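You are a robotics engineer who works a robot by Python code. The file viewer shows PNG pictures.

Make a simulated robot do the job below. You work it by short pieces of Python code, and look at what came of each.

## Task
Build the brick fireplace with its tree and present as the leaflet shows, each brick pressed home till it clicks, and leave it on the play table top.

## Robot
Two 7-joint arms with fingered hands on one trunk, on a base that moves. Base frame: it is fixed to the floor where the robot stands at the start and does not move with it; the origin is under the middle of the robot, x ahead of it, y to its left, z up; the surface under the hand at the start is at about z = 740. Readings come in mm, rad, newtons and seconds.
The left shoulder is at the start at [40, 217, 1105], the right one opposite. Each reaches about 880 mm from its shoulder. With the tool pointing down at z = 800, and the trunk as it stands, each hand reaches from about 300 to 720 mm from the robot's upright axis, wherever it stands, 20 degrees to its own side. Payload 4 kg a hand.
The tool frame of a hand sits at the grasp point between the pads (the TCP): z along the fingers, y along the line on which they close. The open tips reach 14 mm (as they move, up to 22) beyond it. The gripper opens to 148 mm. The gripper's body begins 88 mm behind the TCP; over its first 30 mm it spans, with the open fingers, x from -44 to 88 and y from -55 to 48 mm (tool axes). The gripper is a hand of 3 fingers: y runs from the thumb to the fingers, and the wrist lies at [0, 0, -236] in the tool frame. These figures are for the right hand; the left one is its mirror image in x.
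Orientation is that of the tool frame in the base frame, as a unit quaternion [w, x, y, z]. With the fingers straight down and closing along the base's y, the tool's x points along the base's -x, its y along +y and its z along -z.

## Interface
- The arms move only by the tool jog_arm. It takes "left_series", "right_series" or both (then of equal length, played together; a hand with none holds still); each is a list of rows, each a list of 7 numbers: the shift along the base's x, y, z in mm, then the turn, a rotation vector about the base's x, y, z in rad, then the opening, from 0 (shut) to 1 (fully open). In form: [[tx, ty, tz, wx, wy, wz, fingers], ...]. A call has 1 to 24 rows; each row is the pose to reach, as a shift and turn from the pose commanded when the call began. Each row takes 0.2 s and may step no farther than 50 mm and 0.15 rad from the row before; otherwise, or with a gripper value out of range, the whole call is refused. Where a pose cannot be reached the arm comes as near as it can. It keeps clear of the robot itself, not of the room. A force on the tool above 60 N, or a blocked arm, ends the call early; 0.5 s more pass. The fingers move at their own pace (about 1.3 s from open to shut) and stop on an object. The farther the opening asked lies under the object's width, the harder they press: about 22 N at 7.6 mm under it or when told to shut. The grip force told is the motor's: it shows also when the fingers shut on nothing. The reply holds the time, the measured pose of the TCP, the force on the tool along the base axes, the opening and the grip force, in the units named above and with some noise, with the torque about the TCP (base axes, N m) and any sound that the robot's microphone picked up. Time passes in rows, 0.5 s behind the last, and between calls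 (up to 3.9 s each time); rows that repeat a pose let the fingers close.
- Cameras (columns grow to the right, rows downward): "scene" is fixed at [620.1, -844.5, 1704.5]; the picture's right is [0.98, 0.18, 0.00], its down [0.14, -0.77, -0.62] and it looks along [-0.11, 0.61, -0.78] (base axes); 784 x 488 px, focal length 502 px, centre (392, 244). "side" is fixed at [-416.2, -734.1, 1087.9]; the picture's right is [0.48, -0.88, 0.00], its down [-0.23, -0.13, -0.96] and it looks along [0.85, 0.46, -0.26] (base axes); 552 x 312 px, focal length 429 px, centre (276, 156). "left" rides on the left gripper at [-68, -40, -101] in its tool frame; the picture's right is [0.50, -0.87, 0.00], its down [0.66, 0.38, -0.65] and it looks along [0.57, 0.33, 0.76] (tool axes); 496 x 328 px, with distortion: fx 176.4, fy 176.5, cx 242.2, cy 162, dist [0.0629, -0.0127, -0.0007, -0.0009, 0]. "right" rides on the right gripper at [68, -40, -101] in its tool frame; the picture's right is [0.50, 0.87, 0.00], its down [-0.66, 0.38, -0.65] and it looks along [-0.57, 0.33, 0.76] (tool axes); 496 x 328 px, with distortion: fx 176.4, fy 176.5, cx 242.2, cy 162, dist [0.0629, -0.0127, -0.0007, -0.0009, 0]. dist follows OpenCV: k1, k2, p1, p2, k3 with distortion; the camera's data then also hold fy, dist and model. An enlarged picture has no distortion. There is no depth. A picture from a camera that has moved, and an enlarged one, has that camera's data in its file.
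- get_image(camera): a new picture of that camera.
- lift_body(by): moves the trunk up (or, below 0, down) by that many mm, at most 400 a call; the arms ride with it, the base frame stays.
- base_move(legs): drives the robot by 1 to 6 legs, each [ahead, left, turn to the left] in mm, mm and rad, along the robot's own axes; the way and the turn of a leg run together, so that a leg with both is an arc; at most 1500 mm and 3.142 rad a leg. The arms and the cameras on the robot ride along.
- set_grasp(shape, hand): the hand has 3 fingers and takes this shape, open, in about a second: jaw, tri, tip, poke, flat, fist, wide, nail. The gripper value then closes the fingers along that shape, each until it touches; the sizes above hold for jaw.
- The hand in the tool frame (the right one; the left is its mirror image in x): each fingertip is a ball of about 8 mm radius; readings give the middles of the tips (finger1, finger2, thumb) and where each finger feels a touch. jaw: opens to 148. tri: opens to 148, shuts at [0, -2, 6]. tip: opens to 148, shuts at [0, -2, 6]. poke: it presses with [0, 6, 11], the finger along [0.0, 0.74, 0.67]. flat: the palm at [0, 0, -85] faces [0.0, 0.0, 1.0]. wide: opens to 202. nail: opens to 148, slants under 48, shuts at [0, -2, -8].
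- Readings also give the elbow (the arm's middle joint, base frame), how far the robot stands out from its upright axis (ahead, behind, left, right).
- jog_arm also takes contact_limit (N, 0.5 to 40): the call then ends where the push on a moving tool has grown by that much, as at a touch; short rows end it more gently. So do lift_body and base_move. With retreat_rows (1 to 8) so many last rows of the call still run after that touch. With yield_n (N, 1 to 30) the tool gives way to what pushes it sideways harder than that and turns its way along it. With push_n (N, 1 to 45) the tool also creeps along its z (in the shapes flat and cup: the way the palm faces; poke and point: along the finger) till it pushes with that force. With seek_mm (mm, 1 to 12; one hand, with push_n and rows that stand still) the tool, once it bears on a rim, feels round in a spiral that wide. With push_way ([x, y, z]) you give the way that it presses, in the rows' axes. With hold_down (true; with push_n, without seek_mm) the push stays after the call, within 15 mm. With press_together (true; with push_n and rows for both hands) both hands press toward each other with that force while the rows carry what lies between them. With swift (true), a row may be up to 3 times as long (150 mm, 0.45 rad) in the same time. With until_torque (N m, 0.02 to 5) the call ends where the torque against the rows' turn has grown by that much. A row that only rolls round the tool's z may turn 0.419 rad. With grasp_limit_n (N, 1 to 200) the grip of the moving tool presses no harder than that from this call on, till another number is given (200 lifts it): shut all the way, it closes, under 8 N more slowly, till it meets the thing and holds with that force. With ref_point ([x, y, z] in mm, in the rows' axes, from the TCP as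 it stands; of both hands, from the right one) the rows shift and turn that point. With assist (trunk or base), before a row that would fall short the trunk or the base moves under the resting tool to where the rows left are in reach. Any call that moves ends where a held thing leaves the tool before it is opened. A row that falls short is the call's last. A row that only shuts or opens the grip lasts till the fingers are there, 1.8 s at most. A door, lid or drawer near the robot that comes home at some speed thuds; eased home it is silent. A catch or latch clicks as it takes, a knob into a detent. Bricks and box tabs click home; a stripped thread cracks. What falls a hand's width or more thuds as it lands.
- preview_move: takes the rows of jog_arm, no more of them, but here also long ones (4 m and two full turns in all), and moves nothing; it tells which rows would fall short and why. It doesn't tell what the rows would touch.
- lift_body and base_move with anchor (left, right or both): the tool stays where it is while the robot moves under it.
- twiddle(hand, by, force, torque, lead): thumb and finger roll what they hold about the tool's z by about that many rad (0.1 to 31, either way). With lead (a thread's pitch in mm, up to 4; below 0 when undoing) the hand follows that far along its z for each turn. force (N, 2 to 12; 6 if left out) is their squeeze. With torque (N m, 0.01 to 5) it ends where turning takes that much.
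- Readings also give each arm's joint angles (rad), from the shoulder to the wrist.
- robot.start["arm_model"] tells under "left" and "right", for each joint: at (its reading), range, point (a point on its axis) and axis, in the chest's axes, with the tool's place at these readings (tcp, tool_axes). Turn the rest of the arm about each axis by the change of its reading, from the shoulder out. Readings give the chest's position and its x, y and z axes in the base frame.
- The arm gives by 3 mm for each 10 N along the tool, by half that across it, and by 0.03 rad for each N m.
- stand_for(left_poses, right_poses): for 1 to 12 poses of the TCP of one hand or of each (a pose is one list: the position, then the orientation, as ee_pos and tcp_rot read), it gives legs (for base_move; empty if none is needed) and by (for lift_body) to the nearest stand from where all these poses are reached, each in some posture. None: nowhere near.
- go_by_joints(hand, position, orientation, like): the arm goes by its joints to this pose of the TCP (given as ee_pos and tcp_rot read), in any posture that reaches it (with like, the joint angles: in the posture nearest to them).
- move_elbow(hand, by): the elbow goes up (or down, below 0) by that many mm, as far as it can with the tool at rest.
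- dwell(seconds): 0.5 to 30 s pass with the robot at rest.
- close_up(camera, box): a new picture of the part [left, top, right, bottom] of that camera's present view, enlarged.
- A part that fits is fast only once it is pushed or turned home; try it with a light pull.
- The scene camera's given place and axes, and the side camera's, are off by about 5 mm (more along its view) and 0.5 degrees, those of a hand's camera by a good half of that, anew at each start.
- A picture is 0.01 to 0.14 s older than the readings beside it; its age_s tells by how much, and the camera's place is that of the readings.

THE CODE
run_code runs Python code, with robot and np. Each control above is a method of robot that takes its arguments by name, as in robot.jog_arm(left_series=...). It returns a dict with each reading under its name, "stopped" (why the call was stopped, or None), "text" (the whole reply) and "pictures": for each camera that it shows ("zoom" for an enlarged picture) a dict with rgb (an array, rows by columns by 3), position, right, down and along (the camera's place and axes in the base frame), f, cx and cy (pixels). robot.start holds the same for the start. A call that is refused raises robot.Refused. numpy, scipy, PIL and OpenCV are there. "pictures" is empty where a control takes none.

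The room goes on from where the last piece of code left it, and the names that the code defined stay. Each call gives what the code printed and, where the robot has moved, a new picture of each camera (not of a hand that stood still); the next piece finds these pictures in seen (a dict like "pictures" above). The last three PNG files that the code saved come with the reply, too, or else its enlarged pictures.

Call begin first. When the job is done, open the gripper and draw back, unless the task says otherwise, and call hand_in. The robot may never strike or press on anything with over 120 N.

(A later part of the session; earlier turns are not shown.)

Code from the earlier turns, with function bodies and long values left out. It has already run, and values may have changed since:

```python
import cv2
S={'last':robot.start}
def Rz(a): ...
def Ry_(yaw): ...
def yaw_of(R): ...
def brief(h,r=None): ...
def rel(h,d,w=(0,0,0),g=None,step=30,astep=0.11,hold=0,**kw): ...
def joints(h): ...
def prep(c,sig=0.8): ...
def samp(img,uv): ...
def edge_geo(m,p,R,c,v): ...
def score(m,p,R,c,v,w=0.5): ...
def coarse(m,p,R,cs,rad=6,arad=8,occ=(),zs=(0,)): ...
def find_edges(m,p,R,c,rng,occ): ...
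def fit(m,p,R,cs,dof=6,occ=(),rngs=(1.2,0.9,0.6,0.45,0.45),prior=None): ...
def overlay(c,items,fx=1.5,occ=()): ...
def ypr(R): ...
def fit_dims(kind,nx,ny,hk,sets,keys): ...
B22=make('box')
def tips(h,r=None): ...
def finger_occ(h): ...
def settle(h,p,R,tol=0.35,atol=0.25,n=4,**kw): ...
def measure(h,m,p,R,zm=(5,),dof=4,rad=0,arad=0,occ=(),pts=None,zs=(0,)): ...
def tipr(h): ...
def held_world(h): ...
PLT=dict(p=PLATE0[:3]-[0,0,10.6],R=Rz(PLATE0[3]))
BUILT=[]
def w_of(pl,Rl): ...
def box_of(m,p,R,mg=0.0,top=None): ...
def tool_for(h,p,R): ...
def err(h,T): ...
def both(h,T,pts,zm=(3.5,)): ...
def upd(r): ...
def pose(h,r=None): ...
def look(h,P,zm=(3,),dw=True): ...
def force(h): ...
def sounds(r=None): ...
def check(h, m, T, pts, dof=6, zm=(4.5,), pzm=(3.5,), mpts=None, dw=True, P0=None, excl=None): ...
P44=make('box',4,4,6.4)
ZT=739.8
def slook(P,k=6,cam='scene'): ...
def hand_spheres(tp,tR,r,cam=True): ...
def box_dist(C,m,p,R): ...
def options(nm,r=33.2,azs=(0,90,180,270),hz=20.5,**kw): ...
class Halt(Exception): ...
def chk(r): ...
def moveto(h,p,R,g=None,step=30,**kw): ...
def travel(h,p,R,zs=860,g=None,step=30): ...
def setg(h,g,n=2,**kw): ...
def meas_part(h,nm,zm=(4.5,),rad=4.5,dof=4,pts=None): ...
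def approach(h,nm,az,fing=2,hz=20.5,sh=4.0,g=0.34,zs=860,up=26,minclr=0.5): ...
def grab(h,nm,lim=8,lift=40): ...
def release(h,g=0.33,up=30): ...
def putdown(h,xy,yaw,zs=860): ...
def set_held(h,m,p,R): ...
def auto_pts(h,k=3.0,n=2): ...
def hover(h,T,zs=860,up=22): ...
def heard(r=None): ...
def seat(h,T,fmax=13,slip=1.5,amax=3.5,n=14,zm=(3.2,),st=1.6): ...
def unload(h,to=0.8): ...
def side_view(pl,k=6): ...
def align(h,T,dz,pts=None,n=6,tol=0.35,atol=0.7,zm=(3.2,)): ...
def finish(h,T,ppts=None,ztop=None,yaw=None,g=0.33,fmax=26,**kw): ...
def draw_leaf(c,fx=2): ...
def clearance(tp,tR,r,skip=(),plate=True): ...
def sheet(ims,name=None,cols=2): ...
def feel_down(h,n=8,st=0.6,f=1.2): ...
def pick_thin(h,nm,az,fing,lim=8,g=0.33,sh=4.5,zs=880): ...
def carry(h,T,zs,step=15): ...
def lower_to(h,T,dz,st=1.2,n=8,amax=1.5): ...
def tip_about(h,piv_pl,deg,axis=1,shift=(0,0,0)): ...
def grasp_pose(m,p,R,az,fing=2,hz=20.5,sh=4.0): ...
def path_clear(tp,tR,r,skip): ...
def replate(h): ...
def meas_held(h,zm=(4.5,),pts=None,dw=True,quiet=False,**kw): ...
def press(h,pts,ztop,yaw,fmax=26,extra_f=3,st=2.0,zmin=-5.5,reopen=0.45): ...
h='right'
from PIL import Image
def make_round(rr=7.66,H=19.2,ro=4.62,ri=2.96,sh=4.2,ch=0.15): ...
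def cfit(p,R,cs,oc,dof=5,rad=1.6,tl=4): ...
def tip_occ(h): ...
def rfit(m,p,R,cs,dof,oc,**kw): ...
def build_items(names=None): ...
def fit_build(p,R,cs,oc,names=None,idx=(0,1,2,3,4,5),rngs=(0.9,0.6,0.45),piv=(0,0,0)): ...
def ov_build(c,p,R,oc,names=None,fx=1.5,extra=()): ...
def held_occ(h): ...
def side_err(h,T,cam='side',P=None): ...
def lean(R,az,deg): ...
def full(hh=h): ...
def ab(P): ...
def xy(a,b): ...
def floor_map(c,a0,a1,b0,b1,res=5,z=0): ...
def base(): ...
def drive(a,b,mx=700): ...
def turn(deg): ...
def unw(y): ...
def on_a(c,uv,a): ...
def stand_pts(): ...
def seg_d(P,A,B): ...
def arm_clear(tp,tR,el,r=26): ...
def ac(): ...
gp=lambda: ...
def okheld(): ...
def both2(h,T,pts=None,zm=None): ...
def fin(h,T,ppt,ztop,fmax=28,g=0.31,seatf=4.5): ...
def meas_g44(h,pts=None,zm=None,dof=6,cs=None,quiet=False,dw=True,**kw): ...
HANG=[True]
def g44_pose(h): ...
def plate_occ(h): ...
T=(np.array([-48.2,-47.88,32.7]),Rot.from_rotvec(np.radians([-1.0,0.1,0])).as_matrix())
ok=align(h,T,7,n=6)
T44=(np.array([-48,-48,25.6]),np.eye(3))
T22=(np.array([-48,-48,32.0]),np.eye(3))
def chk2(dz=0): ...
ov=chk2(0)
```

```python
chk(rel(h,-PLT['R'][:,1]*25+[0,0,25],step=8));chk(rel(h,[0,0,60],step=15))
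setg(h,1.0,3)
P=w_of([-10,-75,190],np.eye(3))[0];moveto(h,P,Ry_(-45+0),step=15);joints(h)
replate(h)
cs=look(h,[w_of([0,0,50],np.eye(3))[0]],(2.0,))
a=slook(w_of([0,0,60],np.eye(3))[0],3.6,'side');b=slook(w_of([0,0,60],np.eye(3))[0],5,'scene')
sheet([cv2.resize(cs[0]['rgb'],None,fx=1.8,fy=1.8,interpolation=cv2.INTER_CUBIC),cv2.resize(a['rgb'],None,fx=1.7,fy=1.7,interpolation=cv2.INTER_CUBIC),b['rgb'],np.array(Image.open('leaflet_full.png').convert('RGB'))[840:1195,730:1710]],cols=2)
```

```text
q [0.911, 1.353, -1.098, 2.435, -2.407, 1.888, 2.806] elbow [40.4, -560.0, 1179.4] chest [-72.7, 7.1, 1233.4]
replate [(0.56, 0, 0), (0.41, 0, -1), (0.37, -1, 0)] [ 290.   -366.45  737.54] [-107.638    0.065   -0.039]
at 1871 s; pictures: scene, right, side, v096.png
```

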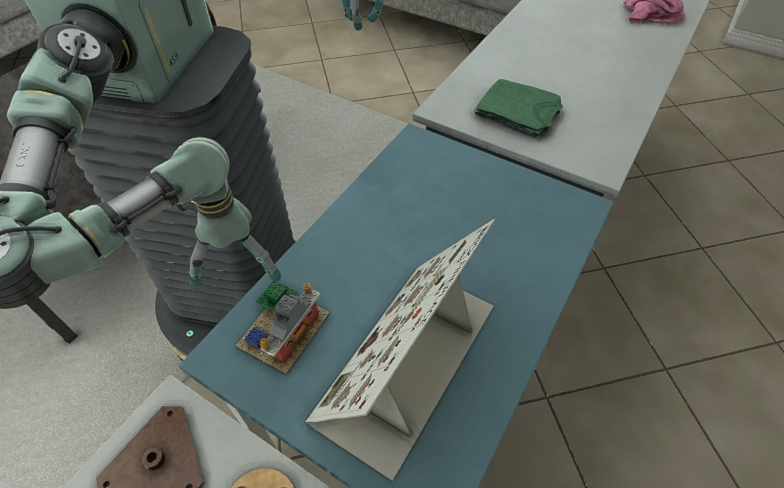

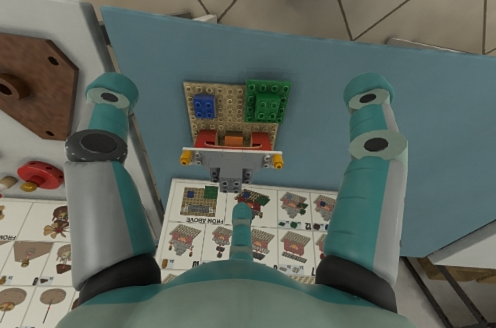

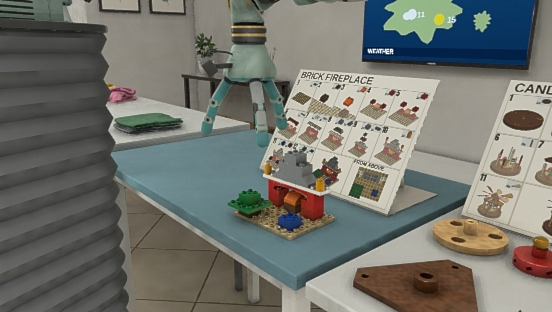

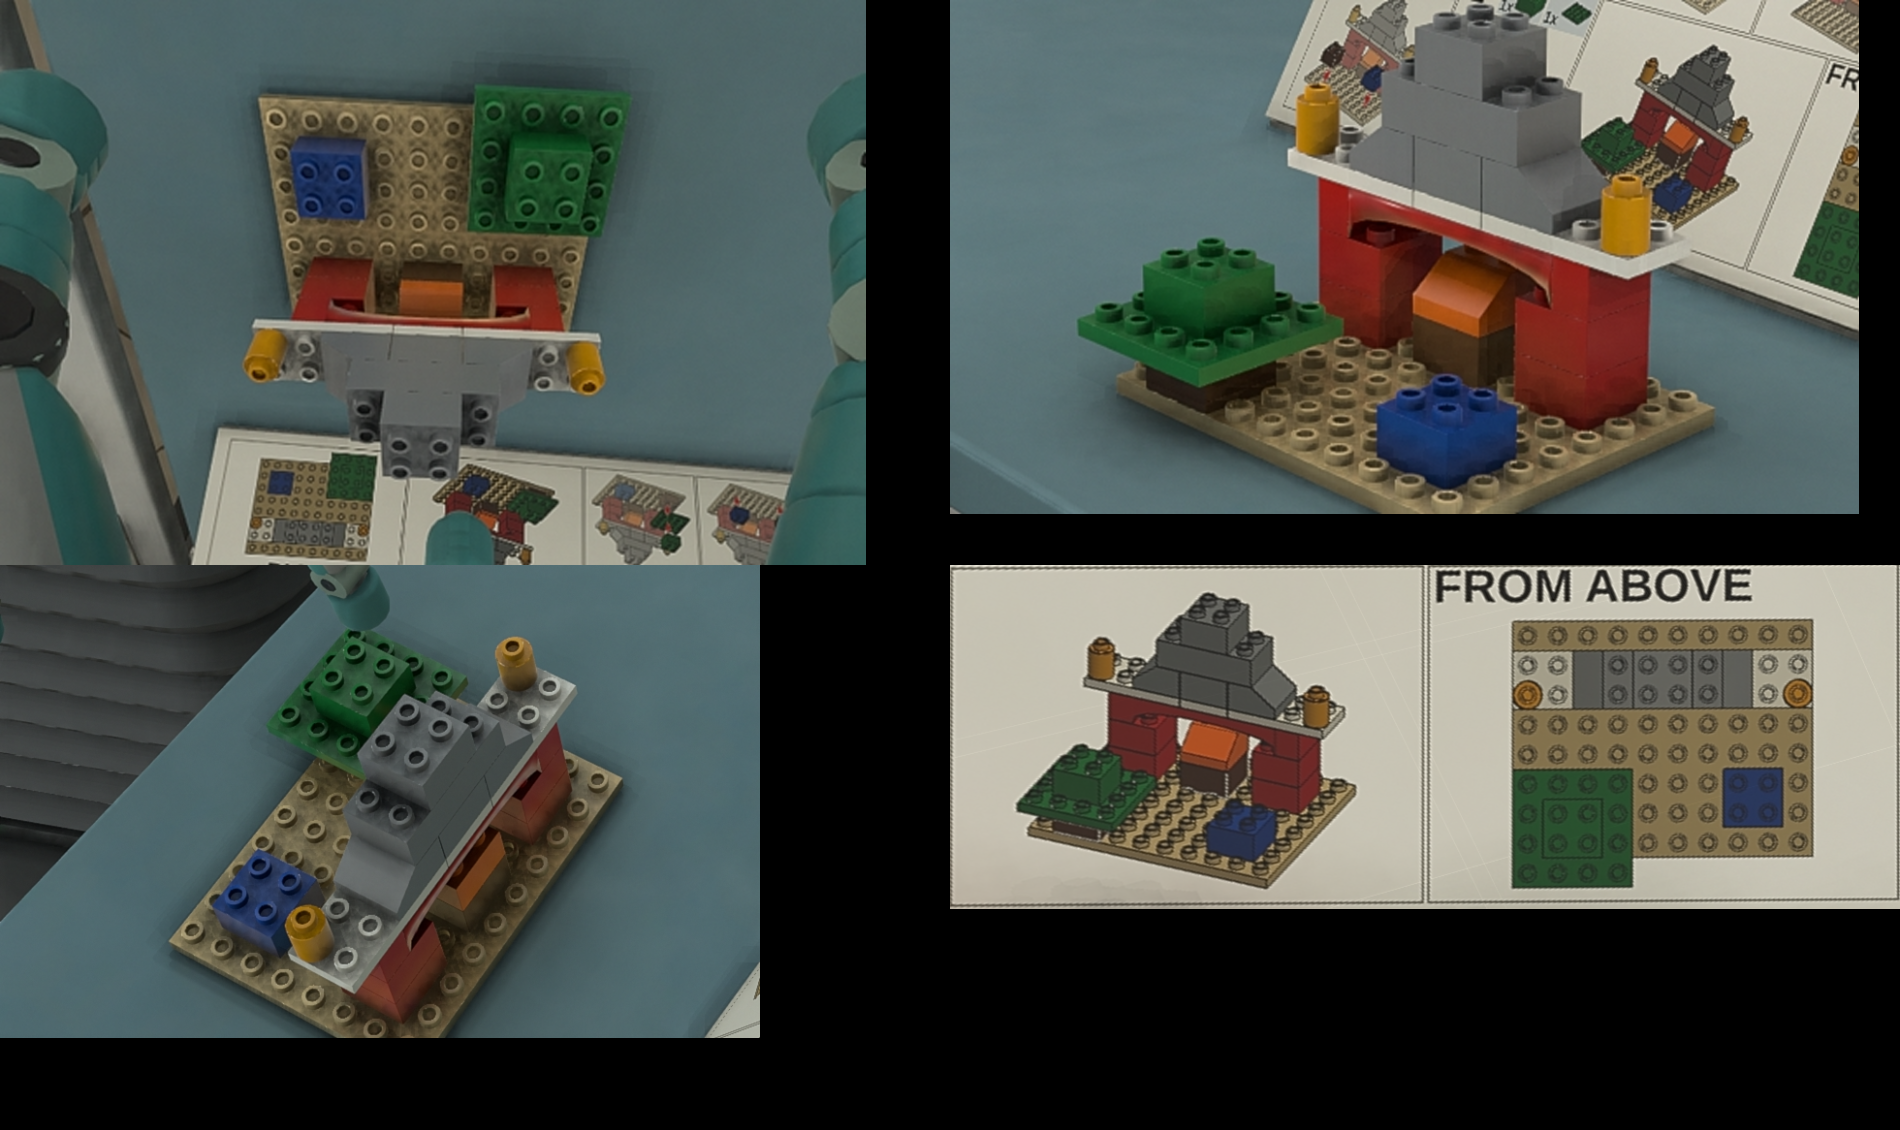

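```python
moveto(h,[230,-330,1080],Ry_(20),step=20);brief(h);upd(robot.dwell(seconds=3));print(heard(),S['last']['left_ee_pos'])
cs=[slook(w_of(v,np.eye(3))[0],6,'side') for v in ([0,25,95],[10,10,40],[-45,-45,30])]
best=None
for a_ in (-3,0,3):
    for b_ in (-4,-2,0,2,4):
        d=a_*np.array(cs[0]['right'])+b_*np.array(cs[0]['down']);p0=PLT['p'].copy();p0[2]=ZT
        r_=fit_build(p0+d,Rz(-107.7),cs[1:2],[],None,idx=(1,2),rngs=(1.5,0.9))
        if best is None or r_[2]['inl']*r_[2]['n']>best[2]['inl']*best[2]['n']: best=r_
p,R,info=fit_build(best[0],best[1],cs,[],None,rngs=(1.0,0.7,0.6),piv=(0,0,50));print(info)
for m,pl,Rl,nm in BUILT:
    try:
        p2,R2,i2=fit_build(p,R,cs,[],[nm],idx=(2,),rngs=(1.2,0.7),piv=pl);print(nm,'dz %.2f'%(p2-p)[2],i2)
    except Exception as ex: print(nm,'hidden')
sheet([cv2.resize(c['rgb'],None,fx=1.7,fy=1.7,interpolation=cv2.INTER_CUBIC) for c in cs]+[slook(w_of([0,30,50],np.eye(3))[0],6,'scene')['rgb']],cols=2)
```

```text
right p=[ 231.2 -331.4 1080.9] yaw=19.45 tilt=0.16 F=[-0.4, -0.3, 0.6] T=[-0.03, -0.01, -0.05] w=147.0 gf=0.2 stop=None
None [319.0, 318.0, 1079.8]
{'inl': 0.79, 'mad': 0.152, 'n': 7012}
brown1 dz 0.16 {'inl': 0.83, 'mad': 0.099, 'n': 155}
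orange dz 0.28 {'inl': 0.97, 'mad': 0.157, 'n': 143}
red4 dz 0.26 {'inl': 0.85, 'mad': 0.132, 'n': 157}
red3 dz 0.28 {'inl': 0.85, 'mad': 0.125, 'n': 109}
red1 dz 0.16 {'inl': 0.91, 'mad': 0.113, 'n': 205}
red2 dz 0.27 {'inl': 0.92, 'mad': 0.102, 'n': 115}
arch dz 0.08 {'inl': 0.94, 'mad': 0.051, 'n': 328}
white22 dz 0.07 {'inl': 0.96, 'mad': 0.057, 'n': 150}
white24a dz -0.03 {'inl': 0.94, 'mad': 0.05, 'n': 212}
white24b dz 0.05 {'inl': 0.92, 'mad': 0.053, 'n': 347}
slope_b dz -0.14 {'inl': 0.93, 'mad': 0.063, 'n': 88}
grey_b dz -0.02 {'inl': 0.96, 'mad': 0.071, 'n': 129}
slope_a dz 0.00 {'inl': 0.78, 'mad': 0.154, 'n': 205}
grey24 dz -0.19 {'inl': 0.85, 'mad': 0.132, 'n': 257}
grey_a dz -0.08 {'inl': 0.84, 'mad': 0.151, 'n': 254}
candle_a dz -0.16 {'inl': 0.78, 'mad': 0.187, 'n': 149}
candle_b dz -0.08 {'inl': 0.74, 'mad': 0.143, 'n': 305}
blue dz -0.12 {'inl': 0.82, 'mad': 0.154, 'n': 418}
brown2 dz 0.28 {'inl': 0.88, 'mad': 0.1, 'n': 100}
green44 dz 0.33 {'inl': 0.74, 'mad': 0.172, 'n': 710}
green22 dz 0.01 {'inl': 0.67, 'mad': 0.206, 'n': 593}
at 1877 s; pictures: scene, right, side, v097.png
```

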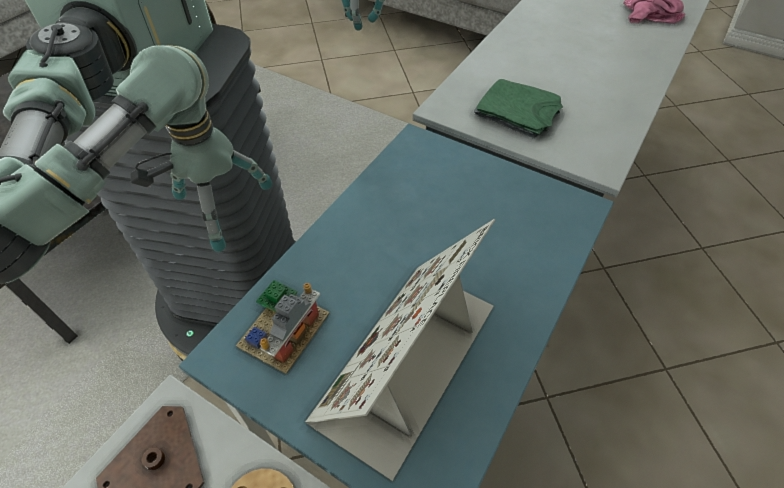

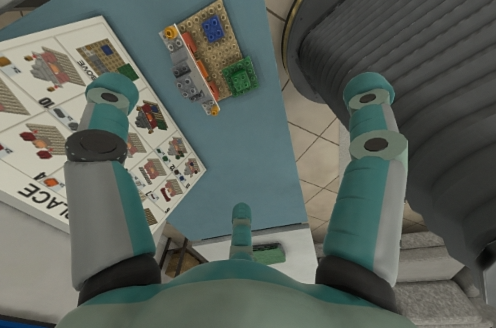

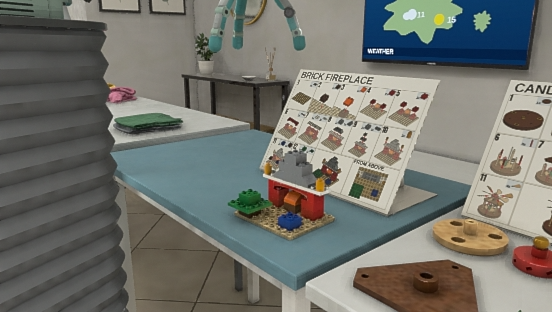

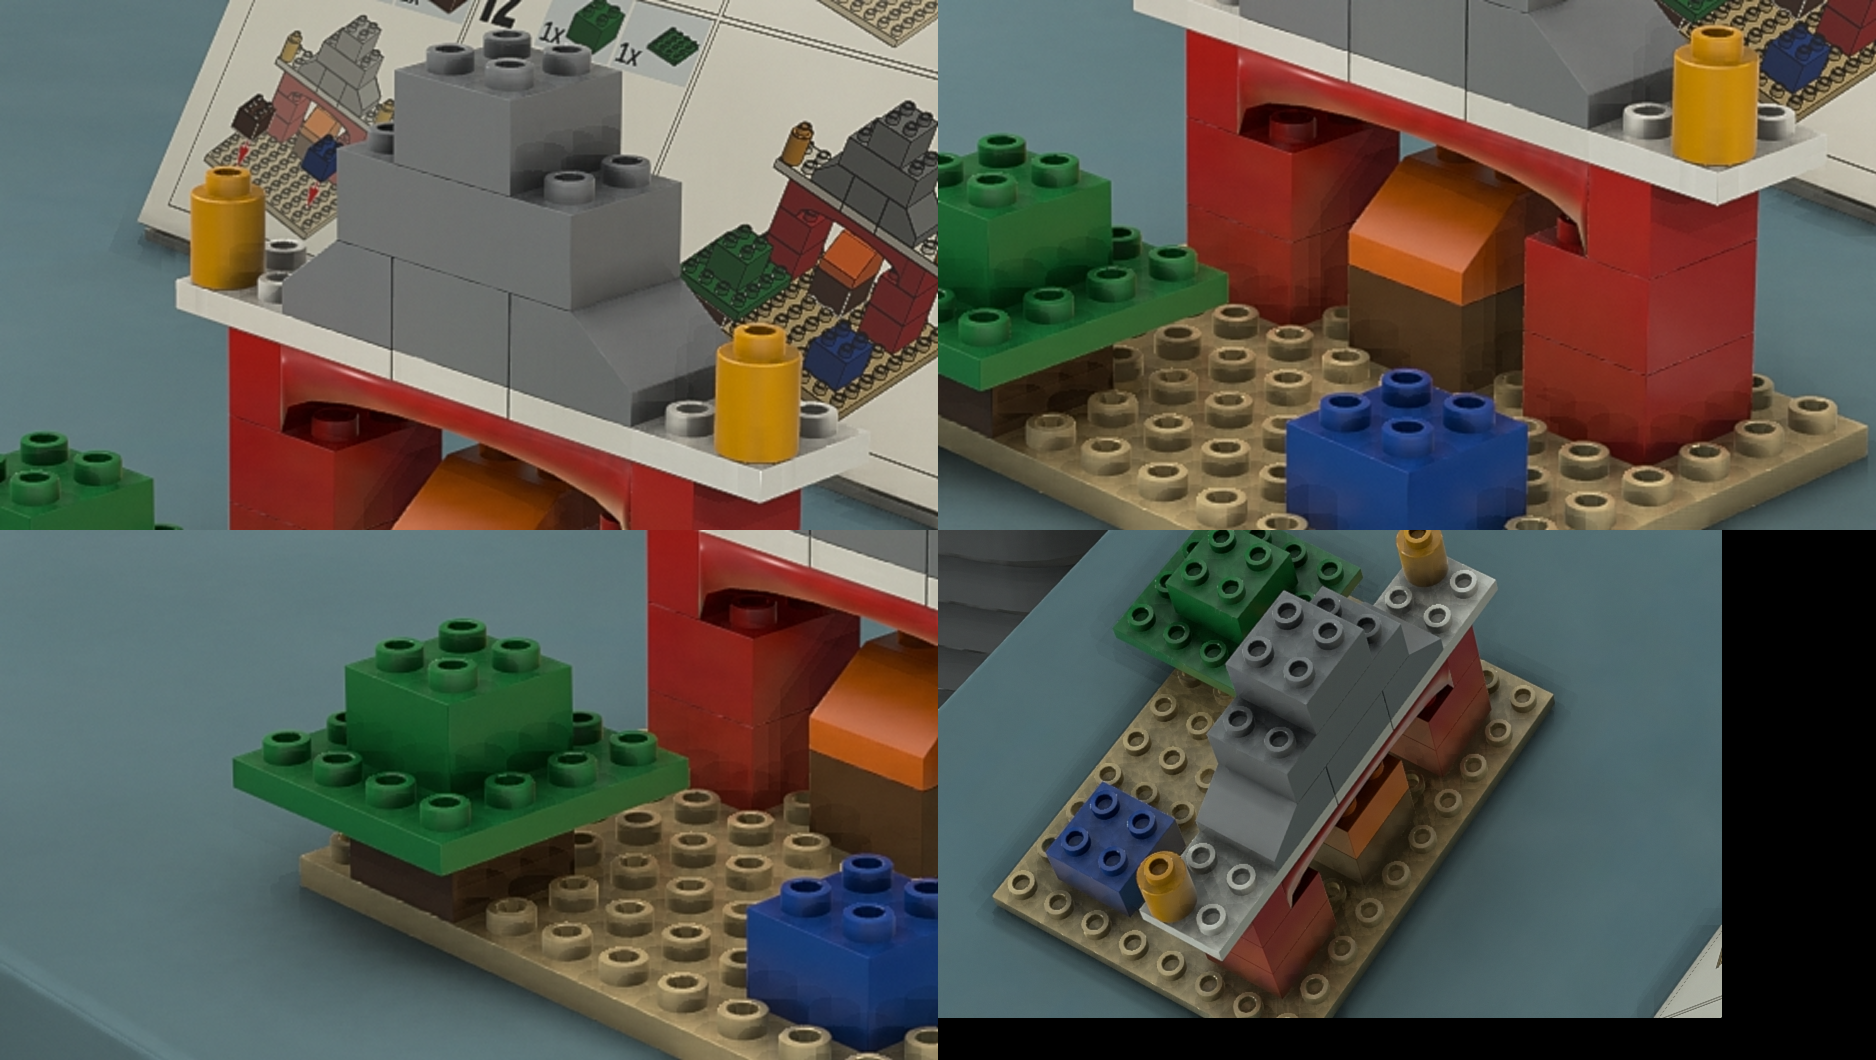

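Request:
hand_in()

```text
Handed in.
```

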